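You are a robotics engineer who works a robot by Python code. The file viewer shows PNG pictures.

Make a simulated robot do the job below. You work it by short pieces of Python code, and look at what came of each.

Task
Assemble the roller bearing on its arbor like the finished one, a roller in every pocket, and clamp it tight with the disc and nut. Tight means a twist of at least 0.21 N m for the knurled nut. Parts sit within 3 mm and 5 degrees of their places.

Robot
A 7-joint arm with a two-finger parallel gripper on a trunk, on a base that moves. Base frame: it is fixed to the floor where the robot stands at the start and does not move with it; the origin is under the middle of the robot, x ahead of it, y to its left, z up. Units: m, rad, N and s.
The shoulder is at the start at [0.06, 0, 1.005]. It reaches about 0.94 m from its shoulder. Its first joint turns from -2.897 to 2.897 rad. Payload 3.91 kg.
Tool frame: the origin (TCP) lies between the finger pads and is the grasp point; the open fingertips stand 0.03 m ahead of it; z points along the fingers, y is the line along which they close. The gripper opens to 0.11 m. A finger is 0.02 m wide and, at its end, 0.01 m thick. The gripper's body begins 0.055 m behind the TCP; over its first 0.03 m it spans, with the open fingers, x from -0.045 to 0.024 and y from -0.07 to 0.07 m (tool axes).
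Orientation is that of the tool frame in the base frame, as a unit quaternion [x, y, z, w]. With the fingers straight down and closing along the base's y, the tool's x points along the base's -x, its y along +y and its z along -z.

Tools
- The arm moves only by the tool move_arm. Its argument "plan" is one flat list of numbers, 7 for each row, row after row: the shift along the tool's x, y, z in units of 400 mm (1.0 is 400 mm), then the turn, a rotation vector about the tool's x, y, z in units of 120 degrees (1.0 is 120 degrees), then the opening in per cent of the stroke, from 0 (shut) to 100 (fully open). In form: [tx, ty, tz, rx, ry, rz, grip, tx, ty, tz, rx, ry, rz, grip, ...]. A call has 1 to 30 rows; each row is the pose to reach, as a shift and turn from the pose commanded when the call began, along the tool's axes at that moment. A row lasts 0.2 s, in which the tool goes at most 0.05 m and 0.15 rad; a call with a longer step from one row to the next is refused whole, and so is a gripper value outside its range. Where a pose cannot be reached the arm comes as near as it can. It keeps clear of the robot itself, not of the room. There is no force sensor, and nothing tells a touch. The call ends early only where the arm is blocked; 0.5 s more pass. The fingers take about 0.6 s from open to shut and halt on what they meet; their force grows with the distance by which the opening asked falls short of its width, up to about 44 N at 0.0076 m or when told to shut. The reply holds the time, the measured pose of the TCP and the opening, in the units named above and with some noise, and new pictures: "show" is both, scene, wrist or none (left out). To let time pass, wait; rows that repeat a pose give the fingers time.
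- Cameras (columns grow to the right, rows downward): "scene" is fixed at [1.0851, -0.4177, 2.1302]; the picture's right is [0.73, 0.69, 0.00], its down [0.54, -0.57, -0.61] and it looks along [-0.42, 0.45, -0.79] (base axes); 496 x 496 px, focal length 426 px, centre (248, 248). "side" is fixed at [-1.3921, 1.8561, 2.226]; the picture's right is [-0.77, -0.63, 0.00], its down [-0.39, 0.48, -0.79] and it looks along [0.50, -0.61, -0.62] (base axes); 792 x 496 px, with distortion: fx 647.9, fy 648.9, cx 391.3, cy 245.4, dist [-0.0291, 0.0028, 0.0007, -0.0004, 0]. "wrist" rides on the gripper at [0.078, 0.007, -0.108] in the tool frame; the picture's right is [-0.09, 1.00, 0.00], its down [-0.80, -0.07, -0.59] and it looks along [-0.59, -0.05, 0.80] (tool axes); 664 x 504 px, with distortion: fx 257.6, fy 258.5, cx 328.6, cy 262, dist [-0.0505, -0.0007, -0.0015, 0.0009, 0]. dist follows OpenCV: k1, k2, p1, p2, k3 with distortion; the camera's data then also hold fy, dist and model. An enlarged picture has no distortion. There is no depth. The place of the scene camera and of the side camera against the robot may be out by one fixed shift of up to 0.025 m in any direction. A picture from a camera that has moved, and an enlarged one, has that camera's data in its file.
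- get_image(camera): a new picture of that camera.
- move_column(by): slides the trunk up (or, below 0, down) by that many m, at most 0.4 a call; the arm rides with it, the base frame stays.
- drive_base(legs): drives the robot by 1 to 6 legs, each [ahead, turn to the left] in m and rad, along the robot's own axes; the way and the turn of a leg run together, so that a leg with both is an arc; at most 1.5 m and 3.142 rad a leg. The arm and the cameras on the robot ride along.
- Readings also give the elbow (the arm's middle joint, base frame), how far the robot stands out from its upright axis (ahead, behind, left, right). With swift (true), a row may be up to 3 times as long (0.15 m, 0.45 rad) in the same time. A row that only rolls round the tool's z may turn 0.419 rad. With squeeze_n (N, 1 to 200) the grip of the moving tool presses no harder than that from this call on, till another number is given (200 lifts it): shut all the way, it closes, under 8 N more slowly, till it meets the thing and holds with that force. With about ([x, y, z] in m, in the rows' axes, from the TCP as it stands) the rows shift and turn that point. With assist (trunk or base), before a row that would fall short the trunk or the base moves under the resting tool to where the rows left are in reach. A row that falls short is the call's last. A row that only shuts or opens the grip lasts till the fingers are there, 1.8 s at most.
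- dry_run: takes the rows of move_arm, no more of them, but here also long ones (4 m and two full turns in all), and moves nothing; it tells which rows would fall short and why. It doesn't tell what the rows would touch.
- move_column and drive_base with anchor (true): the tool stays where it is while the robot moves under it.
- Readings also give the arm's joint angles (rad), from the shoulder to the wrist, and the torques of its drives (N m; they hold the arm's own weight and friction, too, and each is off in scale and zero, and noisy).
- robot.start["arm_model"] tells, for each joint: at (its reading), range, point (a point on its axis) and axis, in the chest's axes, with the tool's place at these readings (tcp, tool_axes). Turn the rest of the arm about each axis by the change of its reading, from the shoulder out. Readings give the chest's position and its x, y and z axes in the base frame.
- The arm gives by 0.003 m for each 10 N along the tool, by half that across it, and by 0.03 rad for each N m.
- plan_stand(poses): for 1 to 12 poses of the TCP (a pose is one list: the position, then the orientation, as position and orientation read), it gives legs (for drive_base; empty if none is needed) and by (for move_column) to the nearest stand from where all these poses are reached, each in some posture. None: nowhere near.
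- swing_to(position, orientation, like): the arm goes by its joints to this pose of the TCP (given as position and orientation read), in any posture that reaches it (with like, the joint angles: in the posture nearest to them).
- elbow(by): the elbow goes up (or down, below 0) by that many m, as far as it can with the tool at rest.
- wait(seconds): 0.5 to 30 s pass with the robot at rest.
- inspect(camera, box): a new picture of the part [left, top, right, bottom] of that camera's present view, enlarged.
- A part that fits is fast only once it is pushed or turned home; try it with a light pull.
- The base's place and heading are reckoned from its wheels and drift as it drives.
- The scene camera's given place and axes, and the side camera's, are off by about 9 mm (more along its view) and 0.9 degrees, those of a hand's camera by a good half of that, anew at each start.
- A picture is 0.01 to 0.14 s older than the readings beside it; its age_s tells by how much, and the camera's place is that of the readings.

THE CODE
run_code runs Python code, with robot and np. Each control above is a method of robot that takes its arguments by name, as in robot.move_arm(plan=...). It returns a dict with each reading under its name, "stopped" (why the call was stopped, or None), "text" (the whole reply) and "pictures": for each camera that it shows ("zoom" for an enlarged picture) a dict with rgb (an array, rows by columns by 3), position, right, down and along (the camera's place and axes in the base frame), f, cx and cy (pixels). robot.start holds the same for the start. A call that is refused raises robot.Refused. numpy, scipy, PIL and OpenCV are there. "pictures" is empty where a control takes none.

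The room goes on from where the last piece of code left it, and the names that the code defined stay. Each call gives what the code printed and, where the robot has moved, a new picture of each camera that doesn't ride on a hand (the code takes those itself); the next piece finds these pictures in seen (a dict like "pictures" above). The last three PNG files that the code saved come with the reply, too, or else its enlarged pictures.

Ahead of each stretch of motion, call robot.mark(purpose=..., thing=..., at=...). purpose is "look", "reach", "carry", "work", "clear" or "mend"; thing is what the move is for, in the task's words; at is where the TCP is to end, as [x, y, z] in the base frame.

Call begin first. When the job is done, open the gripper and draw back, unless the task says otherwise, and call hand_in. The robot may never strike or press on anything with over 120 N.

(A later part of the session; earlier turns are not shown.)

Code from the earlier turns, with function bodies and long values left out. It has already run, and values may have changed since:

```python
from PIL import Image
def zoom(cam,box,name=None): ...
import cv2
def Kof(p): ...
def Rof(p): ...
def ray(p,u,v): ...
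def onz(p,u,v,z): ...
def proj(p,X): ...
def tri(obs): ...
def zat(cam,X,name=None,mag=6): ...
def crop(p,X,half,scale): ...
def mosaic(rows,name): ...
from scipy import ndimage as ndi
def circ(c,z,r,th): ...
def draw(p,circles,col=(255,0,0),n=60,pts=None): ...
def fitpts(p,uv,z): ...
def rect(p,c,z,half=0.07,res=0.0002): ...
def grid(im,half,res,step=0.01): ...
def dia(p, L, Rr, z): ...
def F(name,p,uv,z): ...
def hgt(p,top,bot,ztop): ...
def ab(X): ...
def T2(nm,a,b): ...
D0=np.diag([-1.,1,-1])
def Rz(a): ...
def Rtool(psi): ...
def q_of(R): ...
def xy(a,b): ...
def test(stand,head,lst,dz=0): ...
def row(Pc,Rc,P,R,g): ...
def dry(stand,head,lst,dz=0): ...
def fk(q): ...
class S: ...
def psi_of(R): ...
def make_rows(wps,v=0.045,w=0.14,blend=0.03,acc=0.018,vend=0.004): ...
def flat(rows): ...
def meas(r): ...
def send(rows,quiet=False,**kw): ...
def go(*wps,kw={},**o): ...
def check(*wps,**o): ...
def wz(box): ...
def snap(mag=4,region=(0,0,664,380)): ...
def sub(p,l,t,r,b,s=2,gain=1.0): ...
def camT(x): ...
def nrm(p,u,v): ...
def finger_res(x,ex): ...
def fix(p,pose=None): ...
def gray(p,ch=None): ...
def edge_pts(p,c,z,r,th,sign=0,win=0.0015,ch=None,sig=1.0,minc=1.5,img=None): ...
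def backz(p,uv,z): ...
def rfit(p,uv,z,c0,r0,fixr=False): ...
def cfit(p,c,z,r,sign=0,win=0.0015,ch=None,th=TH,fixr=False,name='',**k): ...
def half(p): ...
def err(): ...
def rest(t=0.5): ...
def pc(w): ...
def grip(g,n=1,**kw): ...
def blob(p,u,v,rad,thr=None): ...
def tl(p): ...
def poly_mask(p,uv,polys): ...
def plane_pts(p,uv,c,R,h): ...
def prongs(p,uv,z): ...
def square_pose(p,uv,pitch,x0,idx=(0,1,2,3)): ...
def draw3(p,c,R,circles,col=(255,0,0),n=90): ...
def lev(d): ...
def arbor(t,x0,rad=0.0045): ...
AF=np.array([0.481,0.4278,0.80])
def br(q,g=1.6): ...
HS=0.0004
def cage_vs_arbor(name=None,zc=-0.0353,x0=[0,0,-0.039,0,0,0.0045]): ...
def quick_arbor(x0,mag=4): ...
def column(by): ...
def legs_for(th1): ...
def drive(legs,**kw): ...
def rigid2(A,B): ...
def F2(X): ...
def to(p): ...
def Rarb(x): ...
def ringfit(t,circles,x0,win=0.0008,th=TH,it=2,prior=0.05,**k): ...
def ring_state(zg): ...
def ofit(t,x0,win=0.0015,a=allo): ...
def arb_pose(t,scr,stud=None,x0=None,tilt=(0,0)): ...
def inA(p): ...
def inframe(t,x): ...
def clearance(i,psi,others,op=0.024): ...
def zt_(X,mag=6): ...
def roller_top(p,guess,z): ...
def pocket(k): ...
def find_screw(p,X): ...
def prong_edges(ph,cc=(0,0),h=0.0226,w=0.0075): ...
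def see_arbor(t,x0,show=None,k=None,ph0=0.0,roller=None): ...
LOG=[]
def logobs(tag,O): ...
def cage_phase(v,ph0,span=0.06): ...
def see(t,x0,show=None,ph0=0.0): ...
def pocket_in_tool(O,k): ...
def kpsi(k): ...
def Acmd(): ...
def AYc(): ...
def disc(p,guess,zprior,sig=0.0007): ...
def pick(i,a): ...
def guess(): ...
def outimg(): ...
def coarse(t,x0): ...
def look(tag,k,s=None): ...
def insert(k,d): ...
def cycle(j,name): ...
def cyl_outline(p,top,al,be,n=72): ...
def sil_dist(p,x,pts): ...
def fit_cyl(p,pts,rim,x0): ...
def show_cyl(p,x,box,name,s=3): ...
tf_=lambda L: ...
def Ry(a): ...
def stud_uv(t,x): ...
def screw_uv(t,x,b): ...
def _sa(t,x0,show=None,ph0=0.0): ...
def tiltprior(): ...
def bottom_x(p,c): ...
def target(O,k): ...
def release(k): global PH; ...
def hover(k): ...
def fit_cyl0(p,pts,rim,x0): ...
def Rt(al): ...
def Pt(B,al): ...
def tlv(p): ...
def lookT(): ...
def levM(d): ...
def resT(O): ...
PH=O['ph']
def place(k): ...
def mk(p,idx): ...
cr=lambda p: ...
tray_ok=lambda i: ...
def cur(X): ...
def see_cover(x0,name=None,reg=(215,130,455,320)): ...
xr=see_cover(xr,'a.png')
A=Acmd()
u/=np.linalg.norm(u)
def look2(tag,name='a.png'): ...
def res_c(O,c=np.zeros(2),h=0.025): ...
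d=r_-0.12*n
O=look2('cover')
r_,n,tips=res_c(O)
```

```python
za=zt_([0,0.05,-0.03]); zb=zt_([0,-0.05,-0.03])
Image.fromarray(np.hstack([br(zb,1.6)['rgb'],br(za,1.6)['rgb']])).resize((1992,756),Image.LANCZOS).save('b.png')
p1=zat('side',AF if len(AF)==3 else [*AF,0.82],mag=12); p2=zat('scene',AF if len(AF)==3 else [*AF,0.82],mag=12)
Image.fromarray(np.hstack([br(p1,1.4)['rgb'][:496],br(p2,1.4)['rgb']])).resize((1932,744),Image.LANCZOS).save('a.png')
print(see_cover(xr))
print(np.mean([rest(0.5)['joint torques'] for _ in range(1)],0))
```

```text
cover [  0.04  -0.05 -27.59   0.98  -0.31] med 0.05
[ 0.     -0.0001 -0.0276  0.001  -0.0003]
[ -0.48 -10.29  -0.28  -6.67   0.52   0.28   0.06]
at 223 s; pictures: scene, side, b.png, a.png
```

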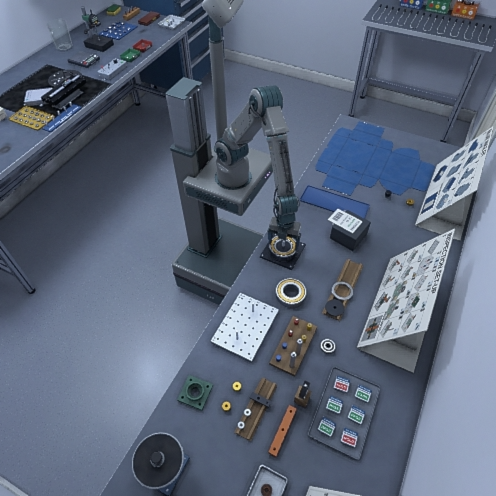

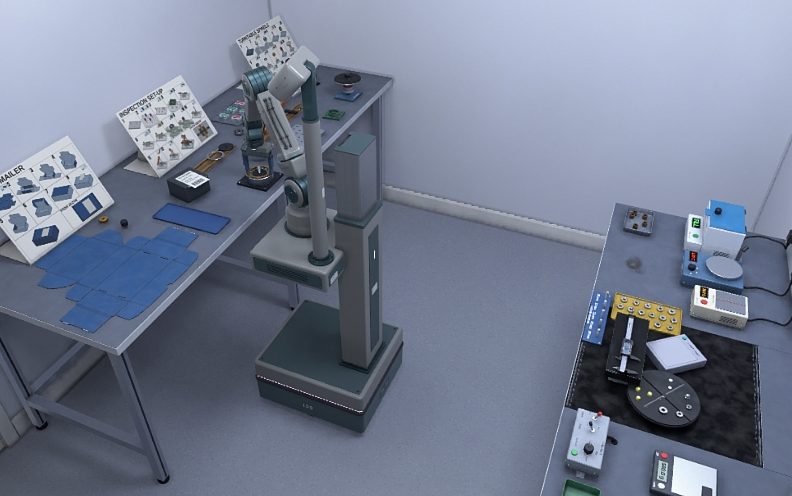

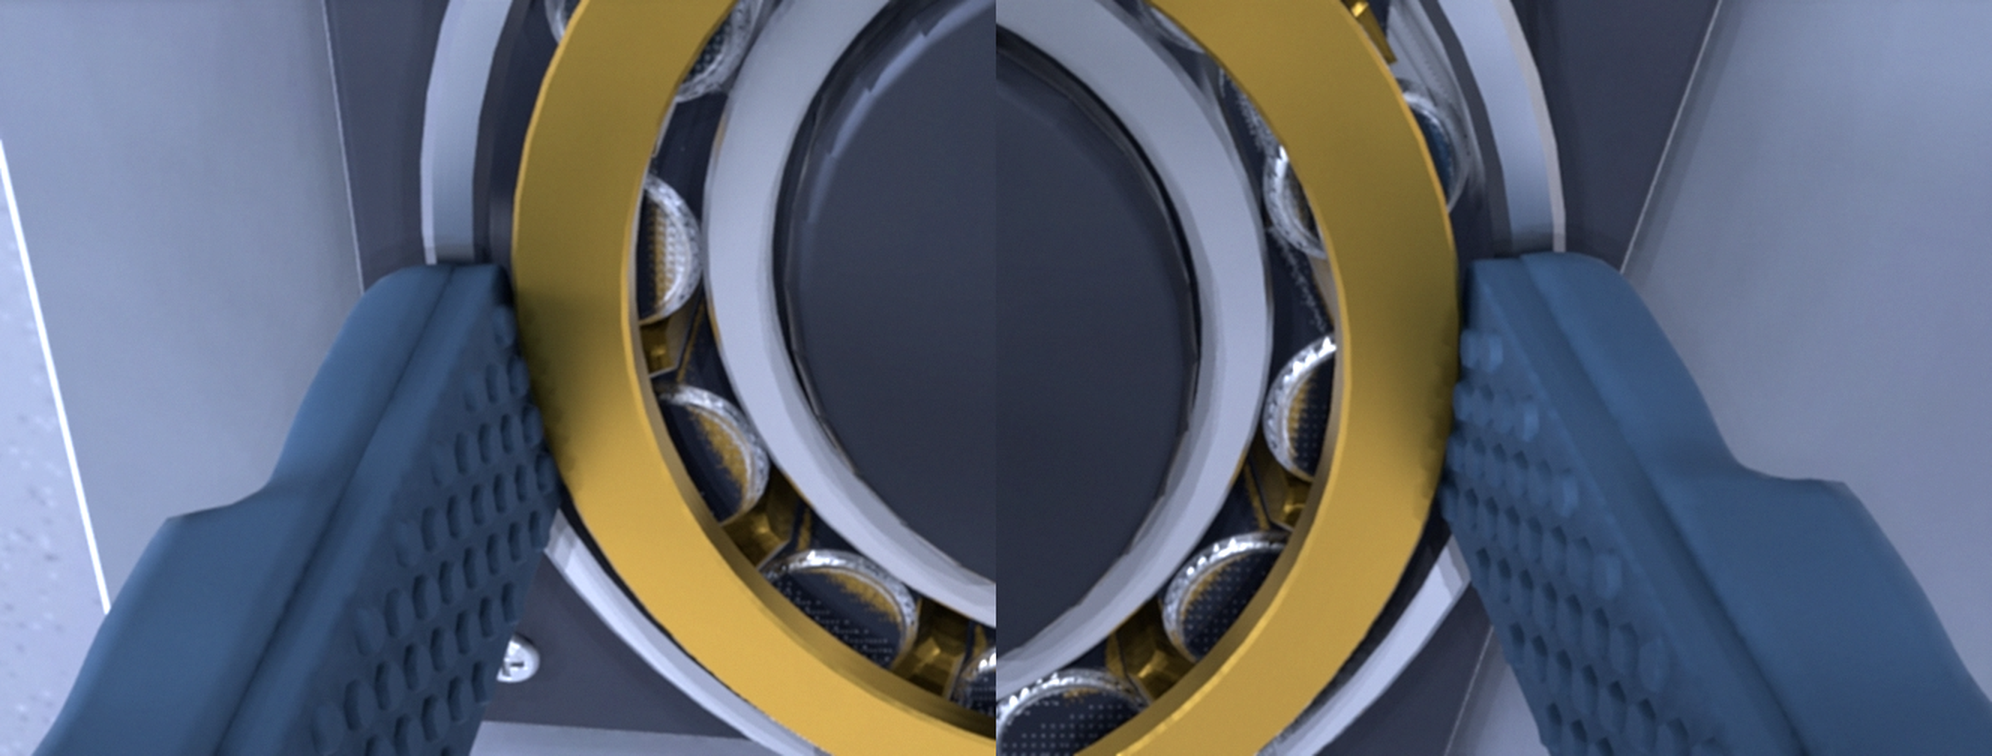

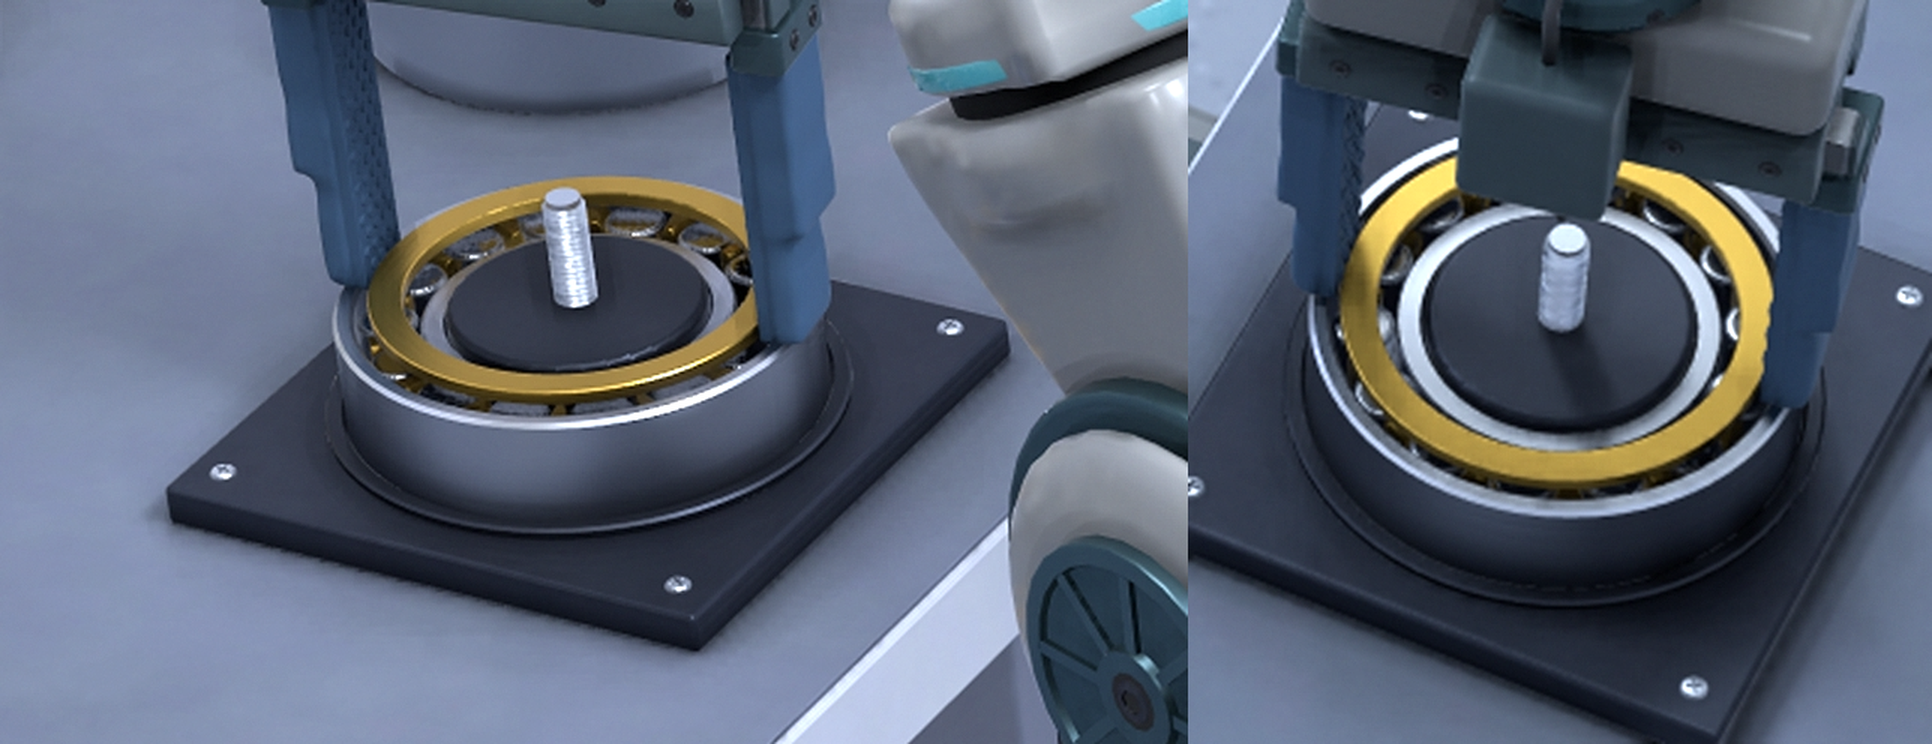

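```python
s=snap(6,(235,130,445,310)); t=tl(s); TT=t
def profile(t,c,z,ang,r0,r1,half_=6):
    rr=np.arange(r0,r1,0.00005); G=gray(t); out=[]
    for a in np.radians(ang+np.arange(-half_,half_+1,1.)):
        uv=proj(t,np.c_[c[0]+rr*np.cos(a),c[1]+rr*np.sin(a),np.full(len(rr),z)]); out.append(ndi.map_coordinates(G,[uv[:,1],uv[:,0]],order=1))
    return rr,np.mean(out,0)
def unwrap(t,c,z,r0,r1,sc=0.00005):
    rr=np.arange(r0,r1,sc); aa=np.radians(np.arange(-90,270,0.2)); Rr,Aa=np.meshgrid(rr,aa,indexing='ij')
    uv=proj(t,np.c_[c[0]+(Rr*np.cos(Aa)).ravel(),c[1]+(Rr*np.sin(Aa)).ravel(),np.full(Rr.size,z)]).astype(np.float32)
    im=cv2.remap(br(t,1.4)['rgb'],uv[:,0].reshape(Rr.shape),uv[:,1].reshape(Rr.shape),cv2.INTER_CUBIC); im=np.ascontiguousarray(im)
    for r in np.arange(np.ceil(r0*1e3),r1*1e3,1):
        y=int(round((r*1e-3-r0)/sc)); im[min(y,len(im)-1),::12]=(255,0,0); cv2.putText(im,'%d'%r,(2,y+4),0,0.4,(255,255,0),1)
    return im
Image.fromarray(np.vstack([unwrap(t,[0,0],-0.0302,0.048,0.057),unwrap(t,[0,0],-0.0272,0.037,0.049),unwrap(t,[0,0],-0.0342,0.026,0.038),unwrap(t,[0,0],-0.0312,0.025,0.031)])).save('a.png')
```

```text
at 223 s; pictures: a.png
```

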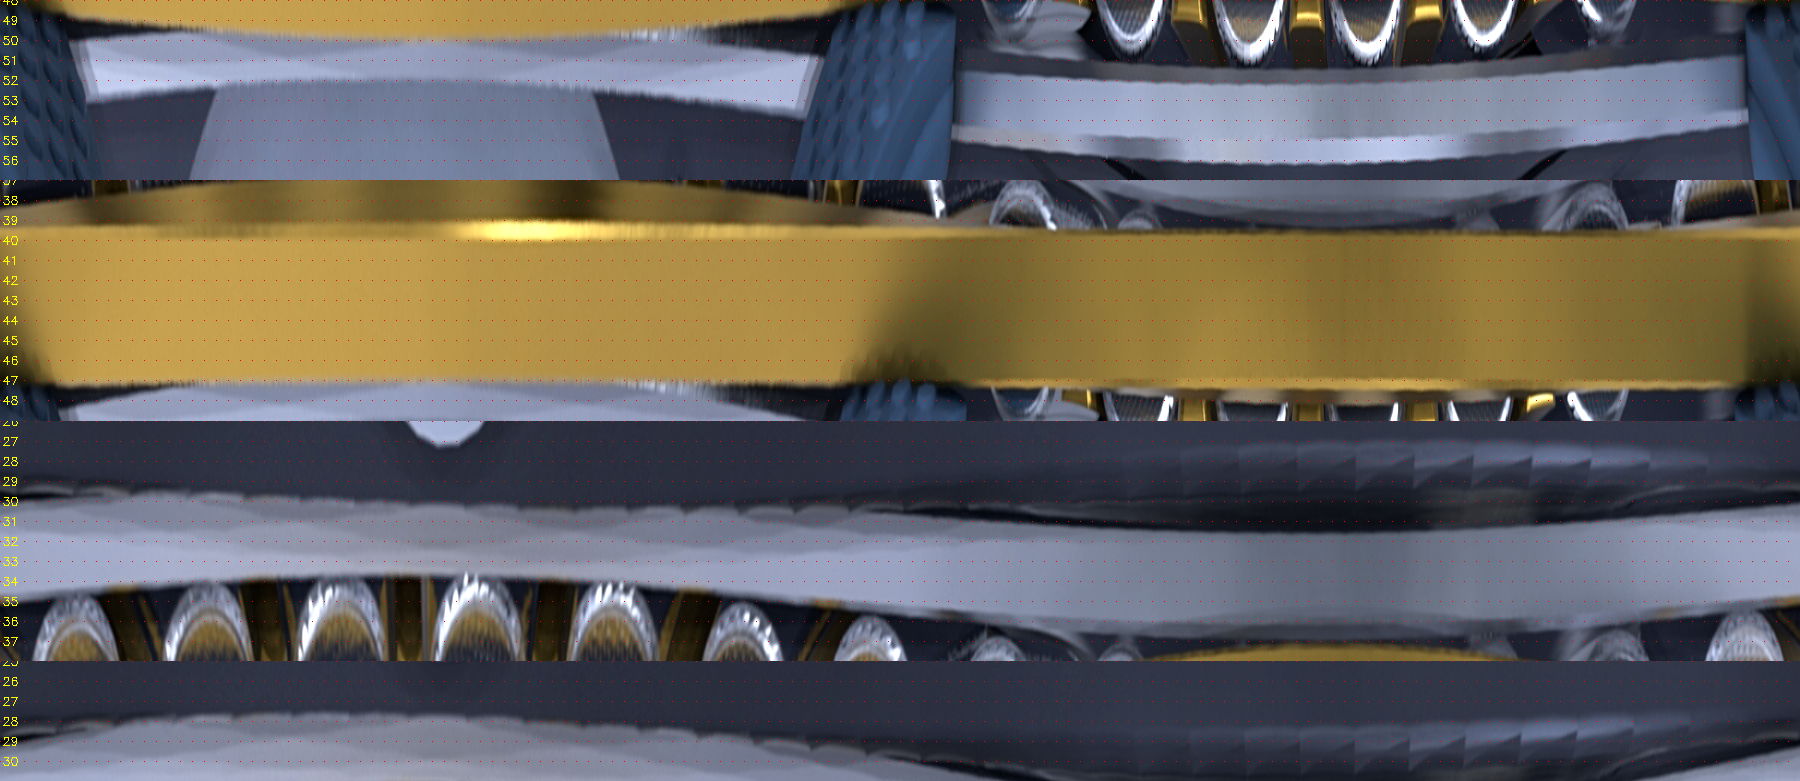

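```python
print(AF)
def avgzoom(cam,X,mag,n=4):
    ps=[zat(cam,X,mag=mag) for _ in range(n)]; q=dict(ps[0]); q['rgb']=np.mean([p['rgb'].astype(np.float32) for p in ps],0).astype(np.uint8); return q
pS_=avgzoom('scene',[AF[0],AF[1],0.822],14); pD_=avgzoom('side',[AF[0],AF[1],0.822],14)
out=[]
for p in (pS_,pD_):
    c,r,uv=cfit(p,AF[:2],0.825,0.0472,-1,0.005,ch='brass',name='cover'); 
    p['c']=c; az=np.degrees(np.arctan2(*(c-np.array(p['position'][:2]))[::-1])); el=np.arctan2(p['position'][2]-0.825,np.linalg.norm(c-p['position'][:2])); print(az,np.degrees(el))
    # re-pose: origin at cover centre, x along the view
    R=Rz(np.radians(az)); v=dict(p); v['position']=R.T@(np.array(p['position'])-[*c,0.825]); v['right'],v['down'],v['along']=Rof(p)@R; p['v']=v
    out+=[unwrap(v,[0,0],0,0.037,0.049),unwrap(v,[0,0],-0.003,0.048,0.058)]
Image.fromarray(np.vstack(out)).save('a.png')
```

```text
[0.481  0.4278 0.8   ]
cover c [0.4807 0.4248] D 94.00 med 0.15 n 153
125.65514670478414 51.53906695045616
cover c [0.4804 0.4292] D 95.78 med 0.13 n 148
-37.30954769490415 30.756292003403388
at 223 s; pictures: a.png
```

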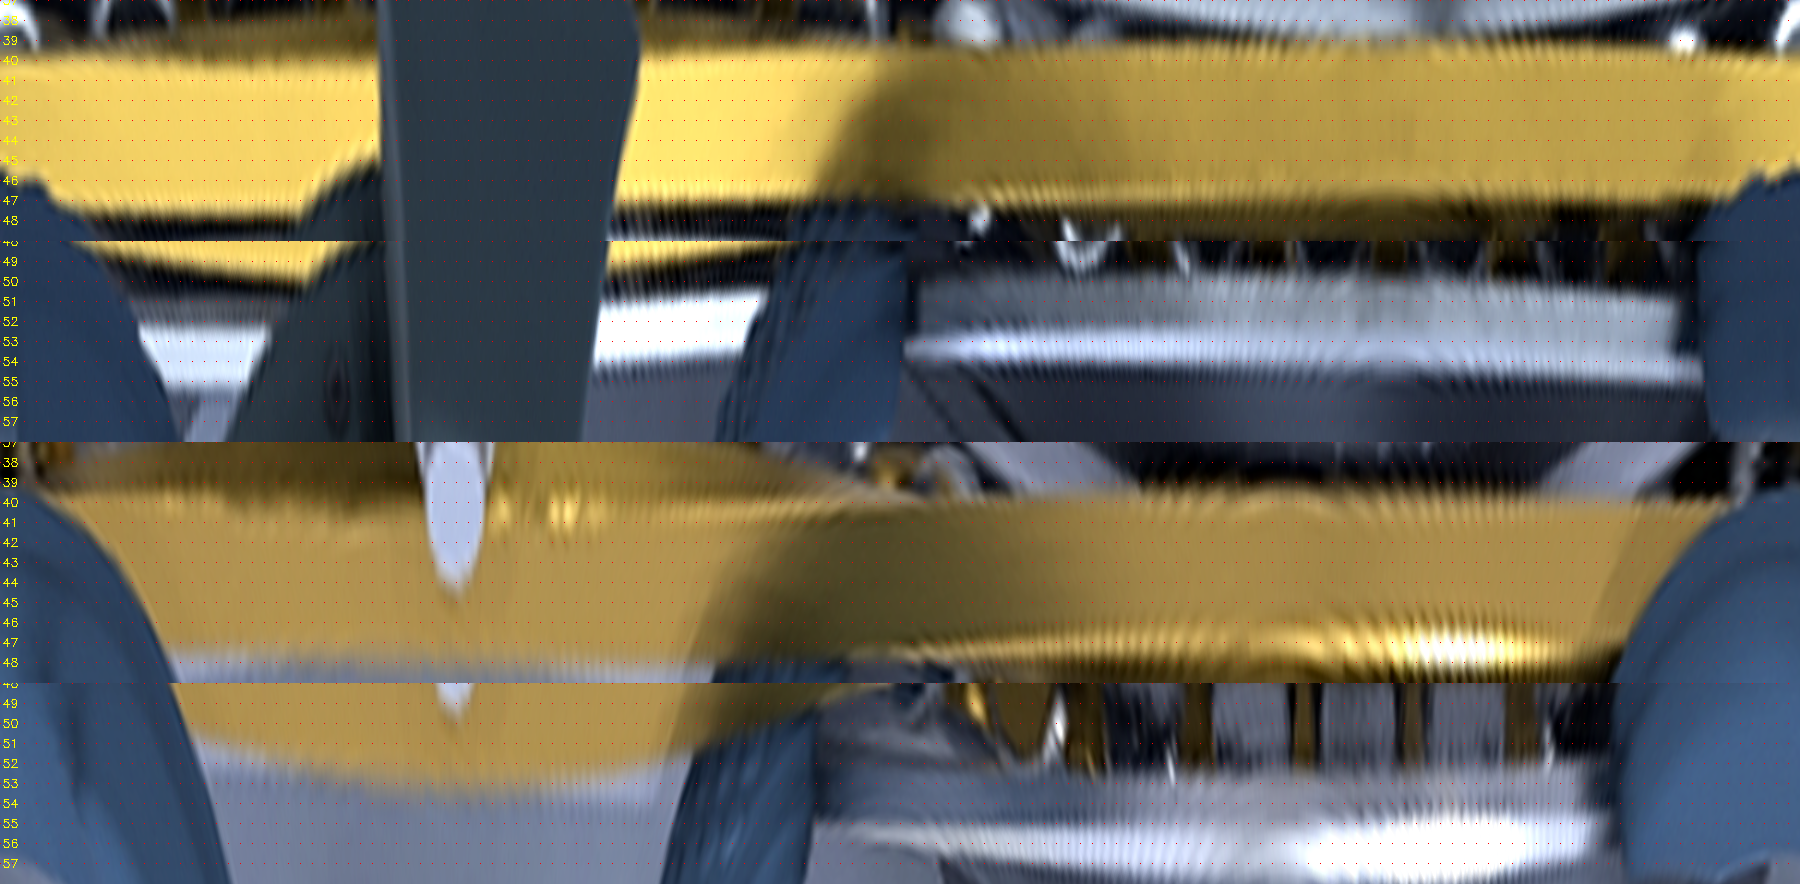

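```python
v=pS_['v']
ims=[unwrap(v,[0.00035,-0.0003],-0.0043,0.024,0.033),unwrap(v,[0.00035,-0.0003],-0.0073,0.028,0.038),unwrap(TT,[0,0],-0.0315,0.024,0.033),unwrap(TT,[0,0],-0.0345,0.028,0.038)]
Image.fromarray(np.vstack(ims)).save('a.png')
Image.fromarray(np.hstack([rect(br(v,1.8),[0.00035,-0.0003],-0.0043,0.04,0.0001),rect(br(TT,1.8),[0,0],-0.0315,0.04,0.0001)])).save('b.png')
```

```text
at 223 s; pictures: a.png, b.png
```

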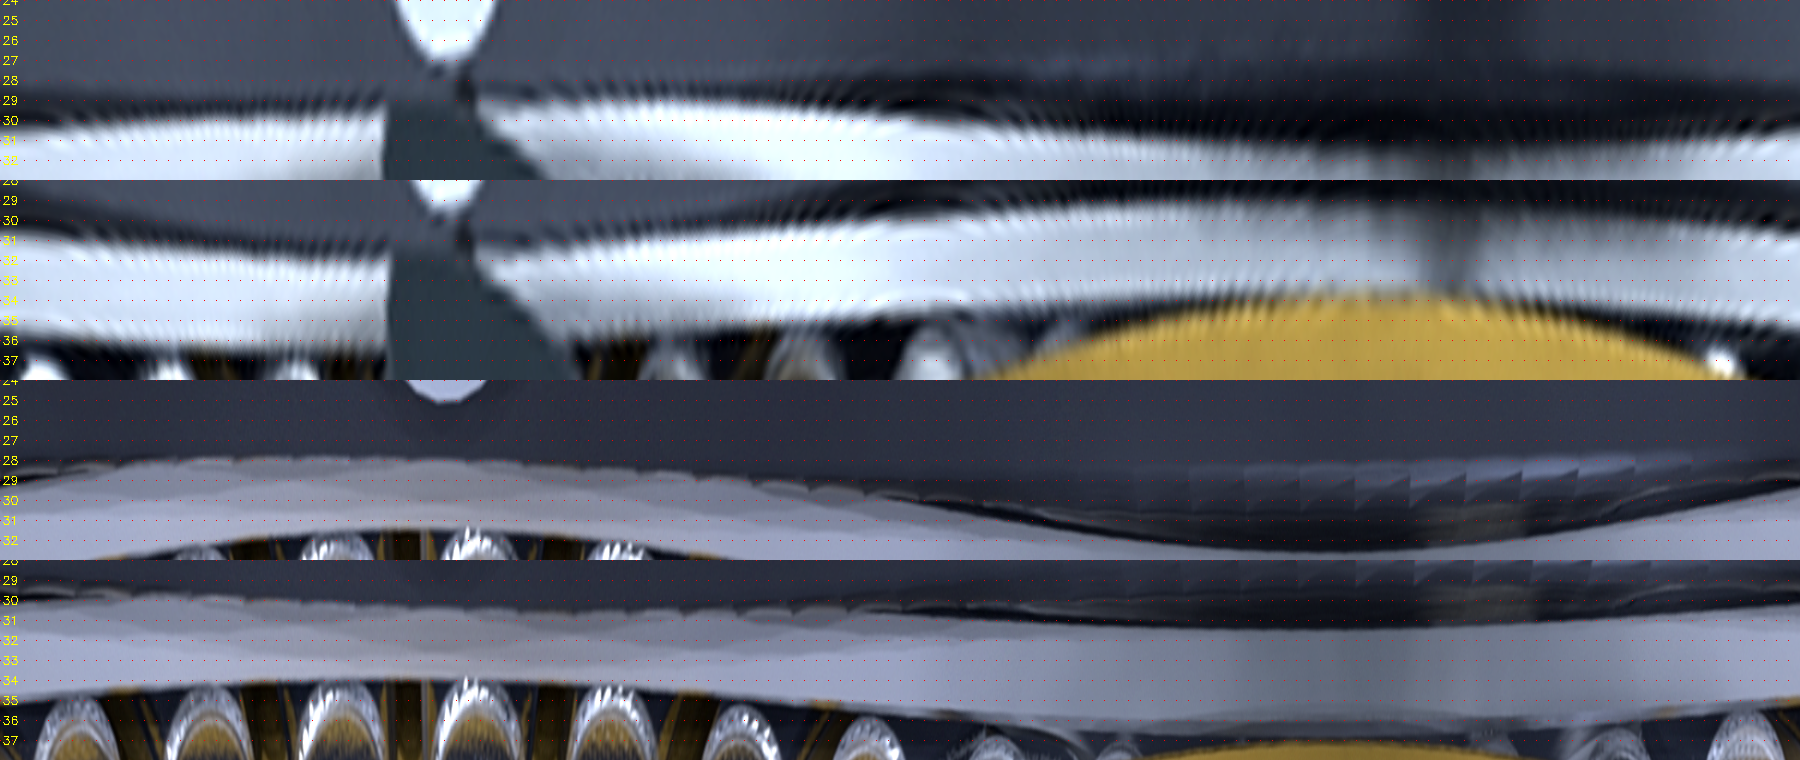

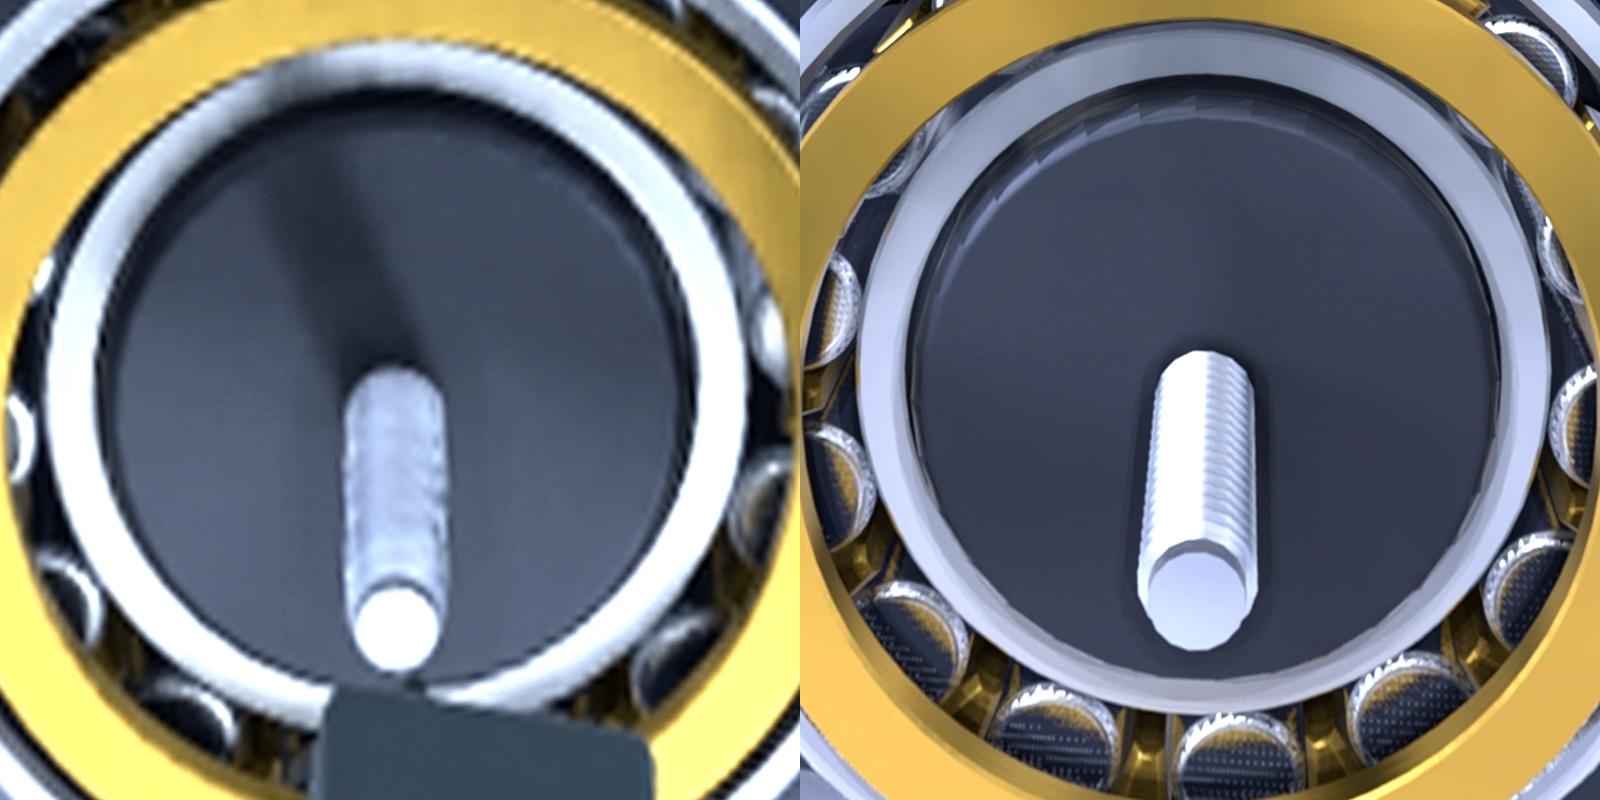

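```python
cb_=np.array([0.0005,0.0])
r_,n,tips=res_c(O,cb_); d=r_-0.12*n
send([(S.P+lev([d[0],d[1],0.0008]),S.R,S.g)])
O=look2('cover'); r_,n,tips=res_c(O,cb_)
```

```text
residual [-0.8  0.5] noise [-1.18  1.75] tips 28.4
t=223.1 n 1 cmd [0.4556 0.4288 0.8649] err mm [-2.2 -4.6  2.4] rot mrad [-2.7 -0.7 -6.1] w 0.0939 q [0.335, 0.471, -0.332, 2.042, 0.241, 0.663, 0.578] tq [-1.59, -10.43, -0.14, -6.4, 0.55, 0.26, 0.16] chest [-0.0232, 0.5431, 1.0032] 
   screws [1, 2, 3] res 0.26 [  -0.5    0.5  -57.9    1.5    7.2 1408.7] stud [-0.03  0.36] inner [-0.24 -0.11] 71.0 ph 0.63
   arbor by cmd [455.8191 429.4621 807.0495] by meas [453.6435 424.8587 809.4002]
  residual [-0.8   0.48] noise [-1.82  1.97] tips 28.3
at 223 s; pictures: scene, side, a.png
```

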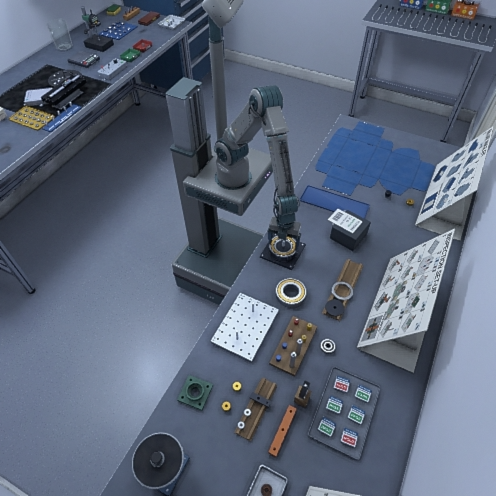

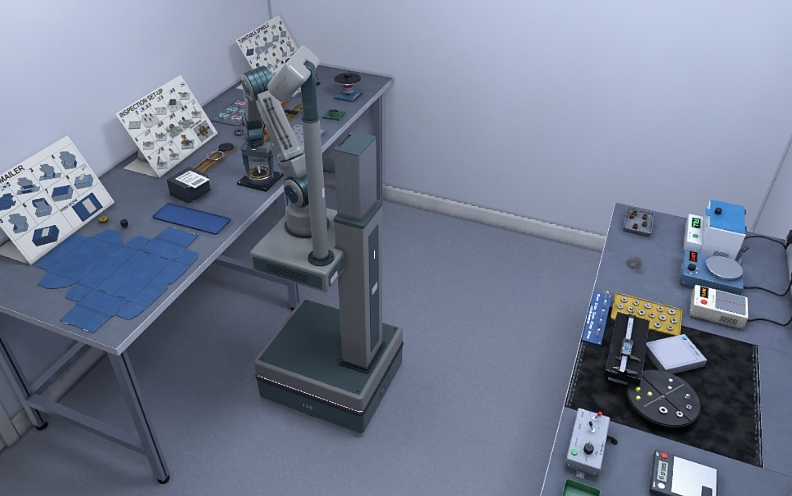

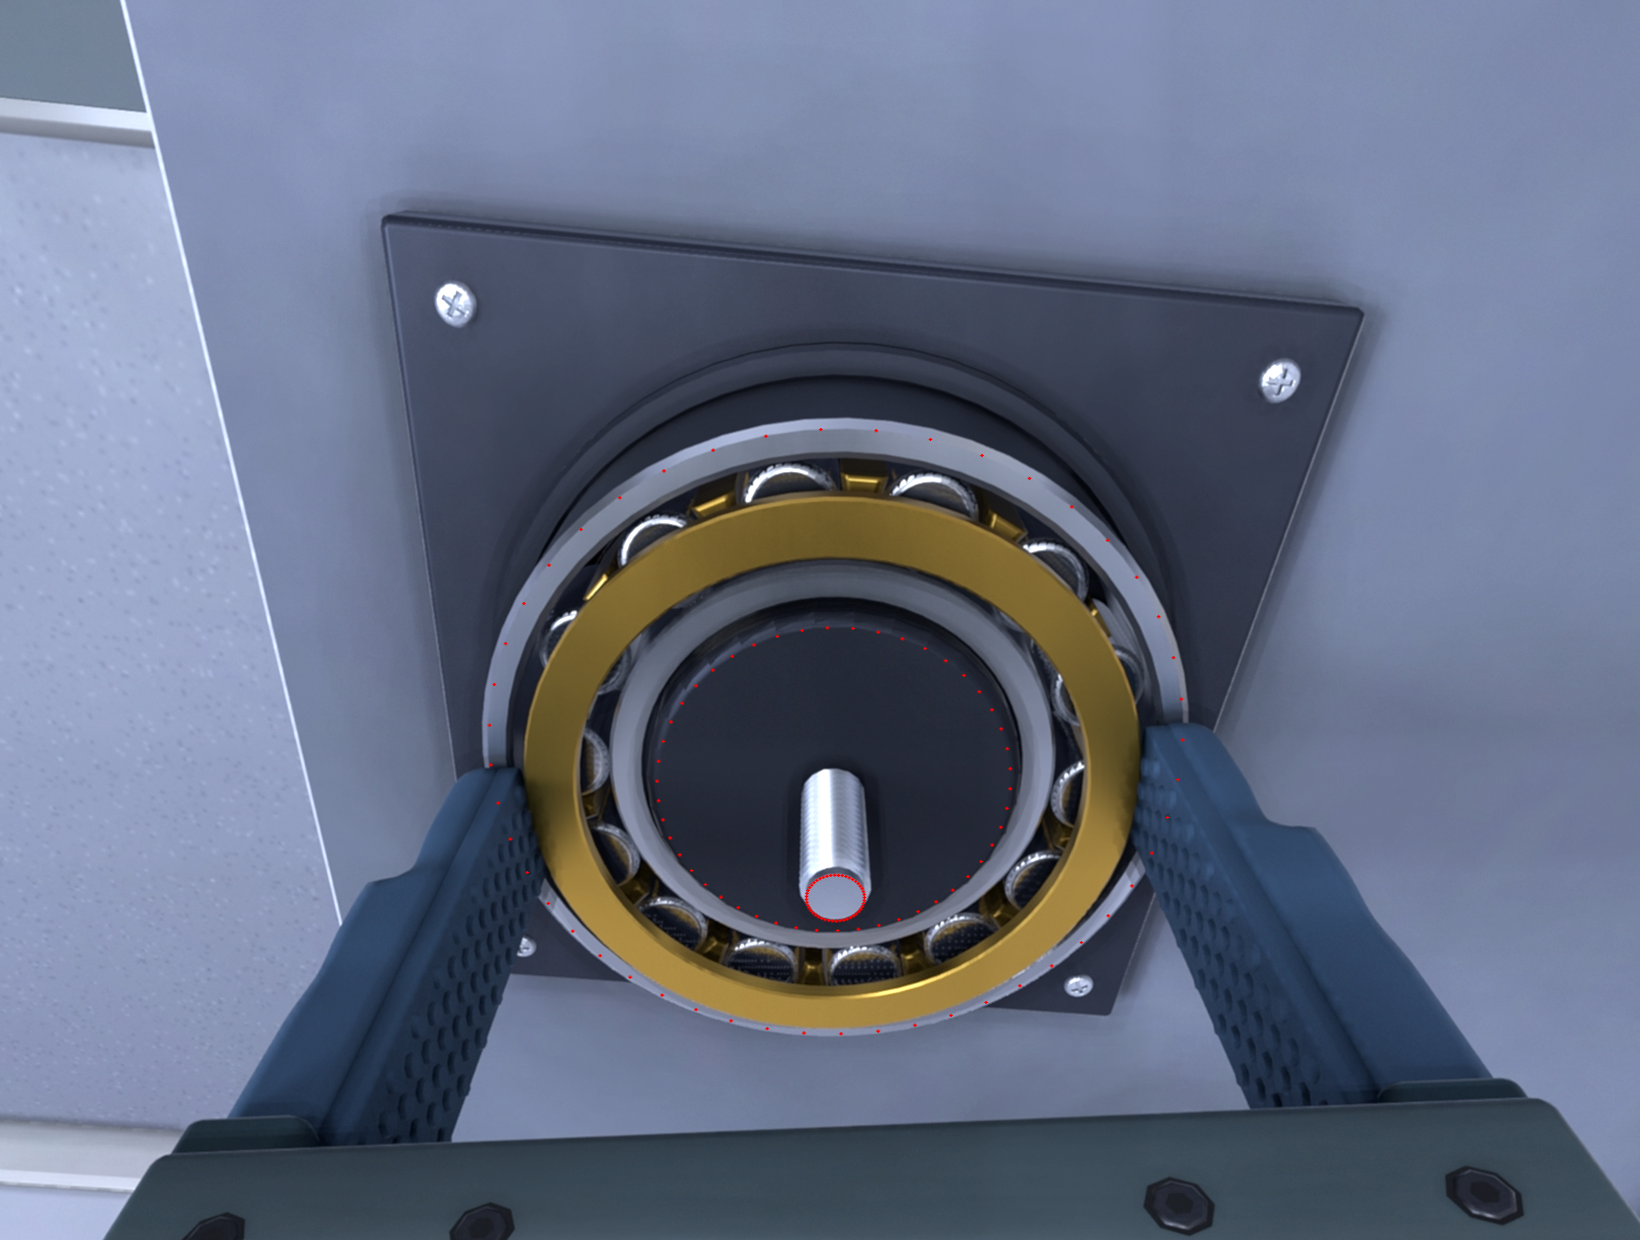

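```python
grip(0,squeeze_n=4)
O=look2('rel'); r_=(O['x'][:3]+Rarb(O['x'])@[0,0,0.025])[:2]-cb_; print(r_*1e3); xr=see_cover(xr)
```

```text
t=223.7 n 1 cmd [0.4556 0.4288 0.8649] err mm [-1.9 -2.5  2.8] rot mrad [-2.7 -0.7 -6.1] w 0.0942 q [0.332, 0.471, -0.332, 2.042, 0.241, 0.663, 0.583] tq [1.02, -10.95, -1.8, -7.38, 0.07, 0.2, 0.03] chest [-0.023, 0.5432, 1.0031] 
   screws [1, 2, 3] res 0.26 [   1.4   -1.5  -57.9    1.3    7.3 1407.9] stud [-0.06  0.38] inner [-0.24 -0.14] 71.0 ph 1.16
   arbor by cmd [454.8343 426.9045 807.0327] by meas [452.9587 424.4012 809.7833]
[ 1.0404 -1.5528]
  cover [  0.04  -0.03 -27.58  -0.16  -0.12] med 0.05
at 224 s; pictures: scene, side, a.png
```

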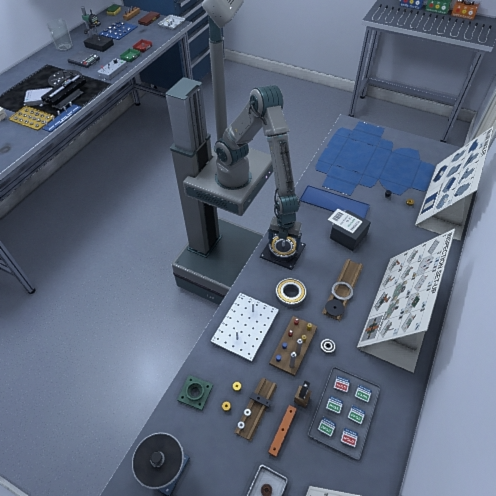

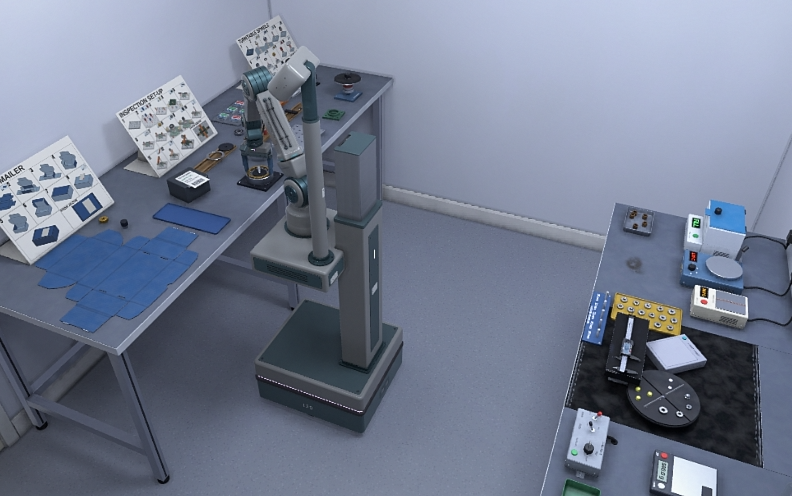

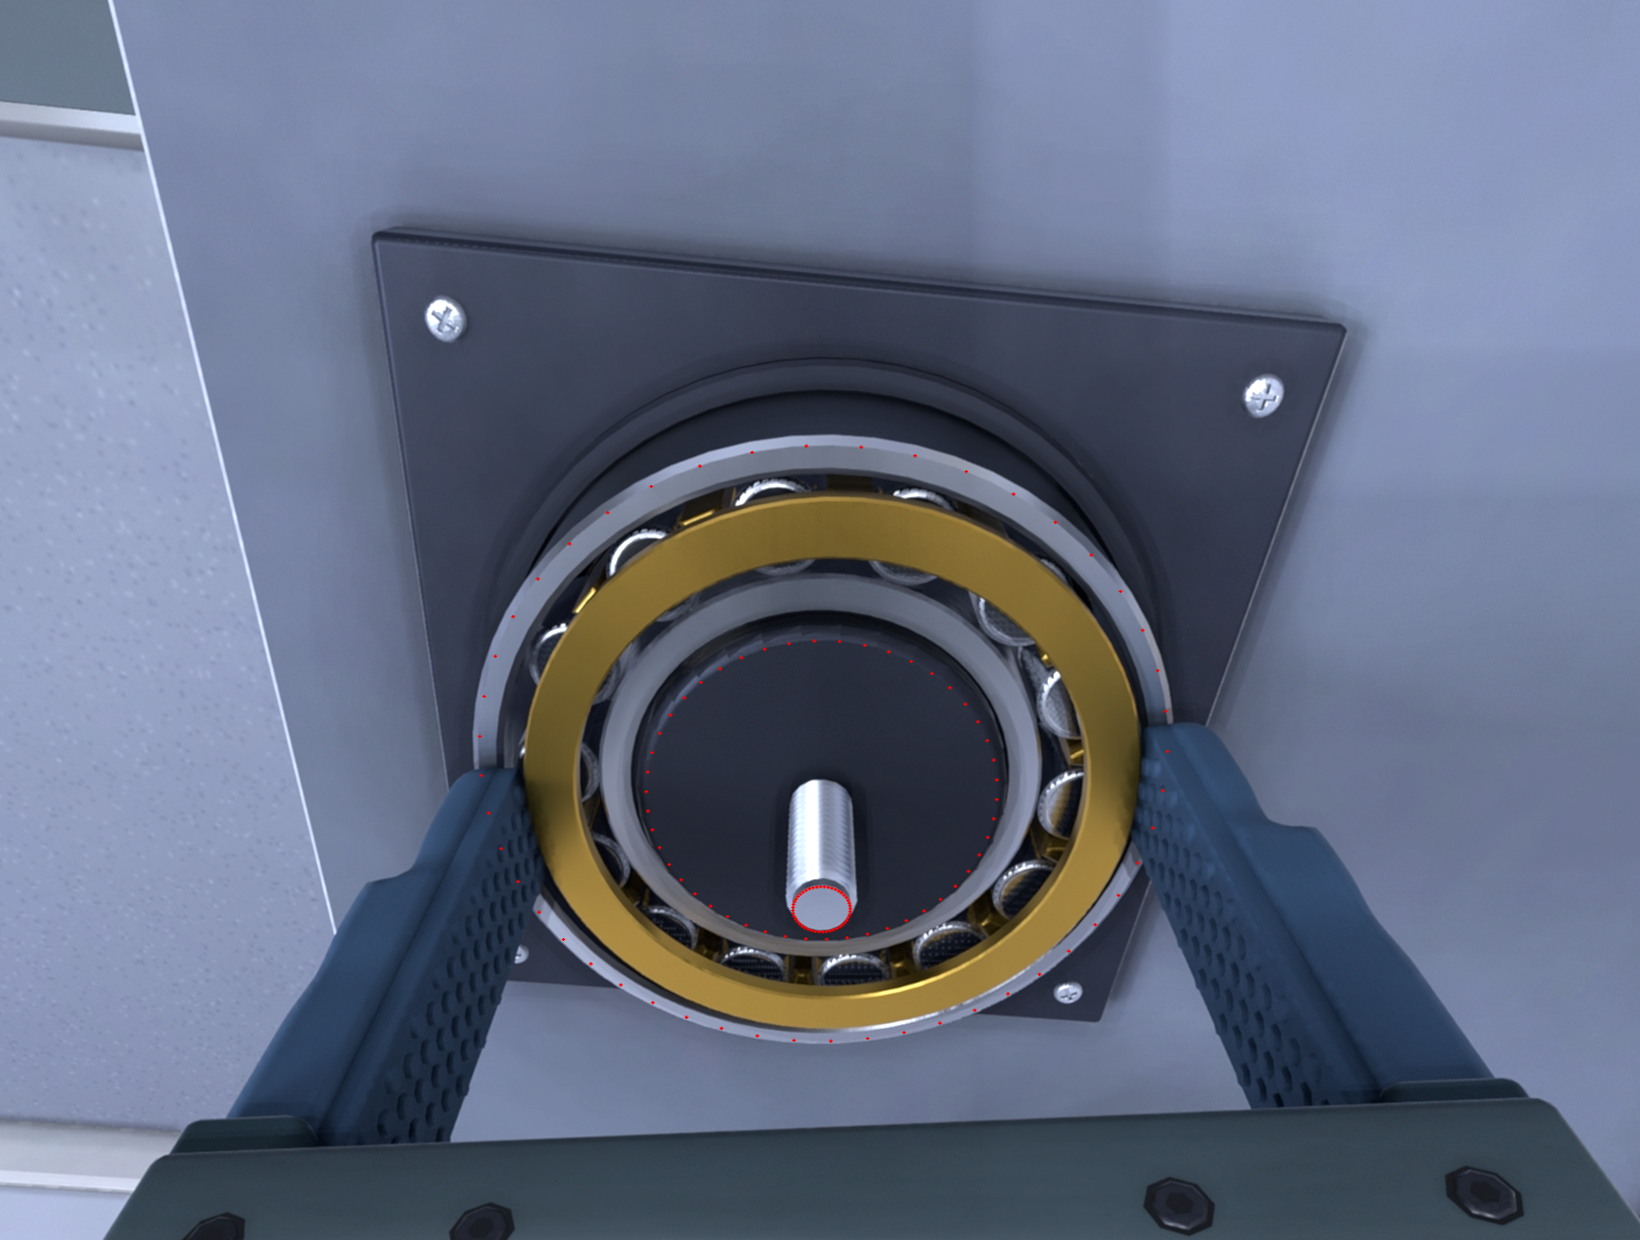

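```python
LOG[:]=[l for i,l in enumerate(LOG) if not (l[0]=='cover' and i>len(LOG)-4)]
send([(S.P+lev([r_[0],r_[1],0.0012]),S.R,S.g)])
O=look2('cover'); r_,n,tips=res_c(O,cb_)
```

```text
t=224.3 n 1 cmd [0.4547 0.4272 0.8661] err mm [-3.4 -2.7  2.4] rot mrad [-2.7 -0.7 -6.1] w 0.0942 q [0.335, 0.468, -0.333, 2.046, 0.239, 0.663, 0.578] tq [0.62, -11.23, -1.94, -7.92, -0.03, 0.13, 0.09] chest [-0.0229, 0.5433, 1.0032] 
   screws [0, 1, 2, 3] res 0.30 [   0.6    1.1  -58.6    0.6    7.5 1408.5] stud [-0.12  0.37] inner [-0.34  0.32] 71.6 ph 0.51
   arbor by cmd [455.8956 427.1363 807.536 ] by meas [452.5338 424.4635 809.8866]
  residual [0.28 1.07] noise [0.21 1.05] tips 29.0
at 224 s; pictures: scene, side, a.png
```

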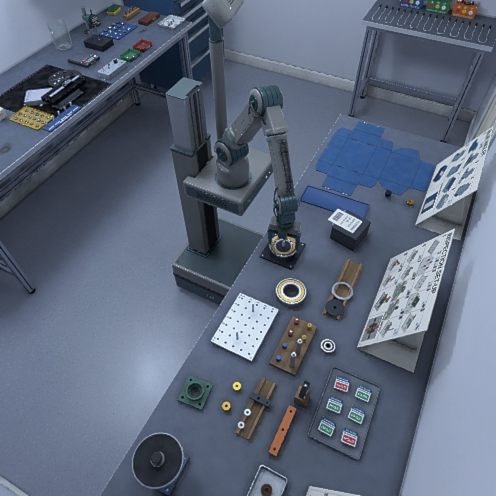

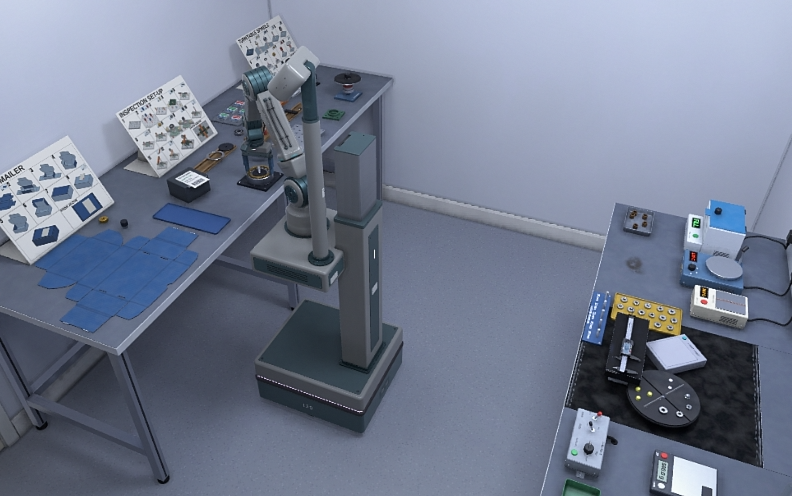

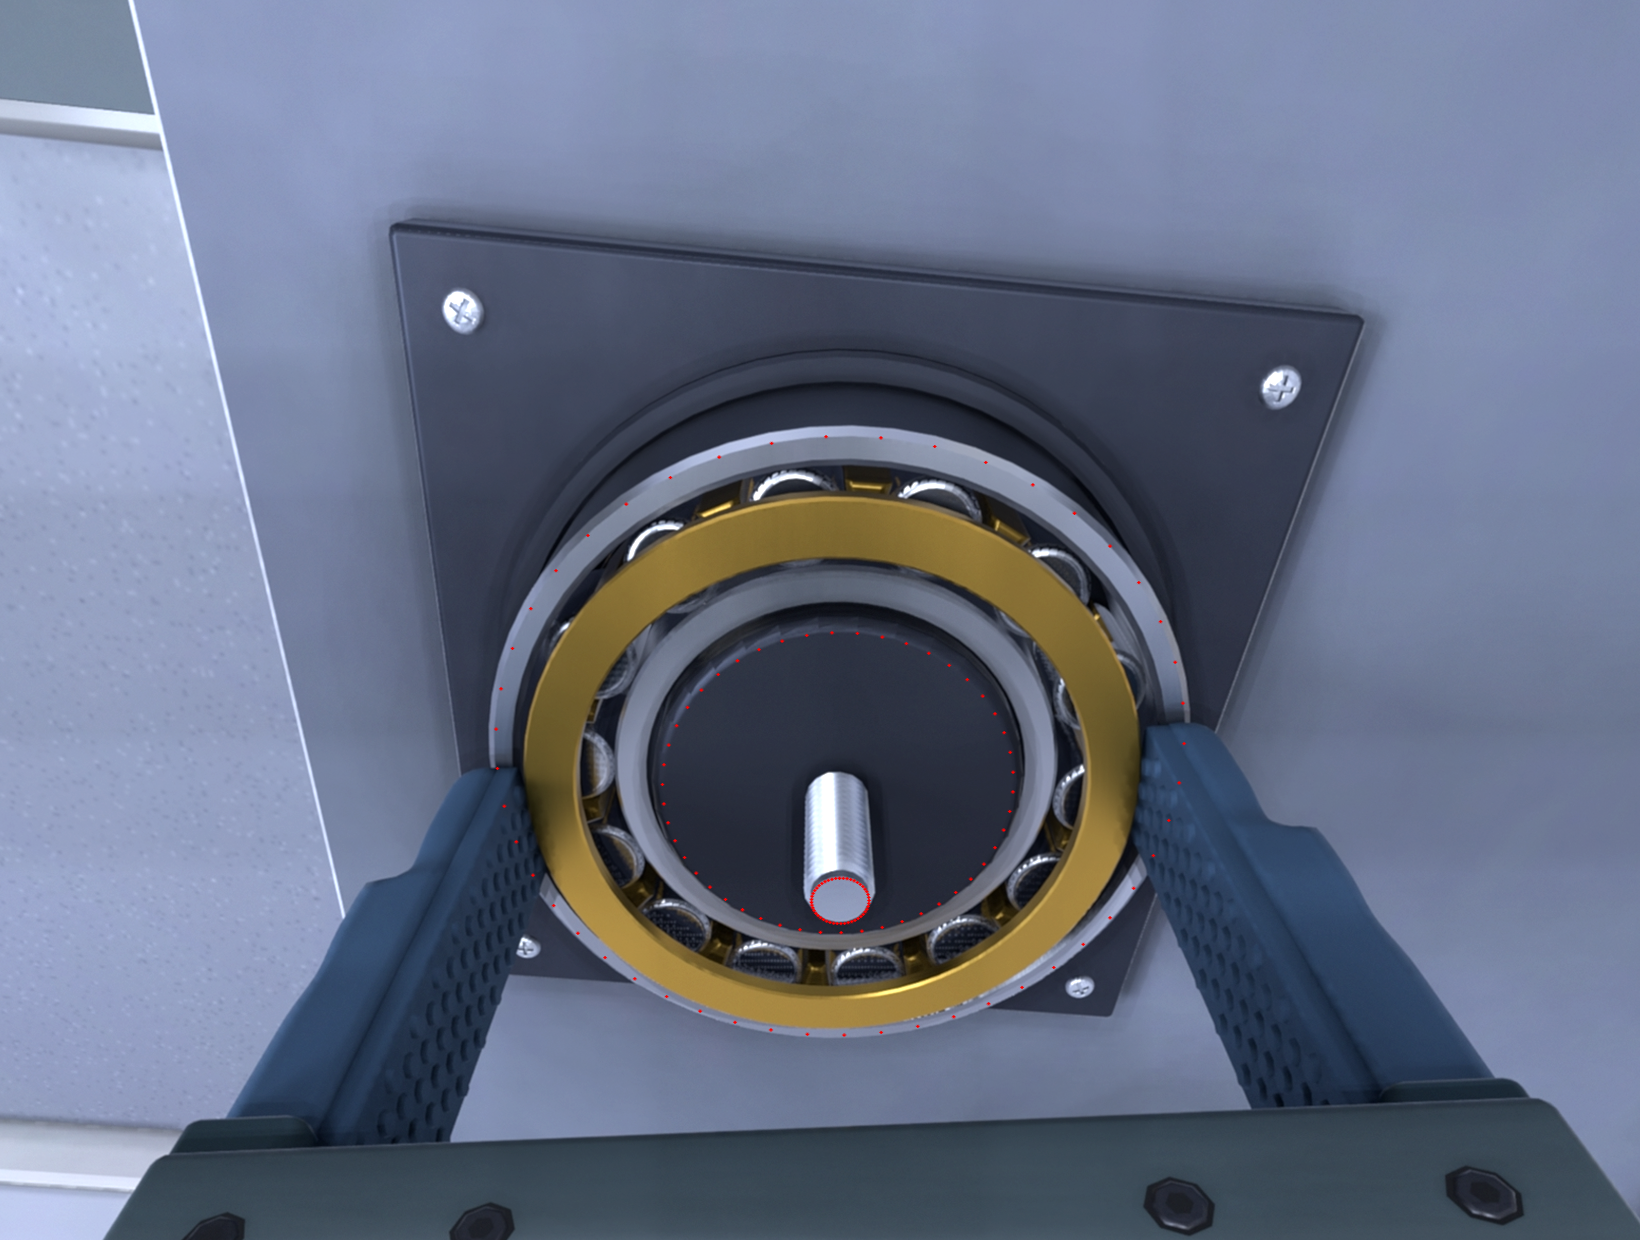

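```python
d=r_-0.15*n
send([(S.P+lev([d[0],d[1],0.0]),S.R,S.g)])
O=look2('cover'); r_,n,tips=res_c(O,cb_)
```

```text
t=224.7 n 1 cmd [0.4556 0.4274 0.8661] err mm [-2.7 -1.8  2.8] rot mrad [-2.7 -0.7 -6.1] w 0.0942 q [0.333, 0.469, -0.333, 2.044, 0.239, 0.663, 0.579] tq [0.2, -10.8, -1.7, -8.28, 0.07, 0.18, 0.12] chest [-0.0229, 0.5433, 1.0032] 
   screws [1, 2, 3] res 0.31 [   0.6    0.4  -58.4    1.3    7.9 1408.5] stud [-0.06  0.38] inner [-0.3   0.32] 71.6 ph 0.69
   arbor by cmd [456.2267 426.9982 807.7604] by meas [453.5393 425.2326 810.5111]
  residual [0.31 0.37] noise [0.47 1.25] tips 28.8
at 225 s; pictures: scene, side, a.png
```

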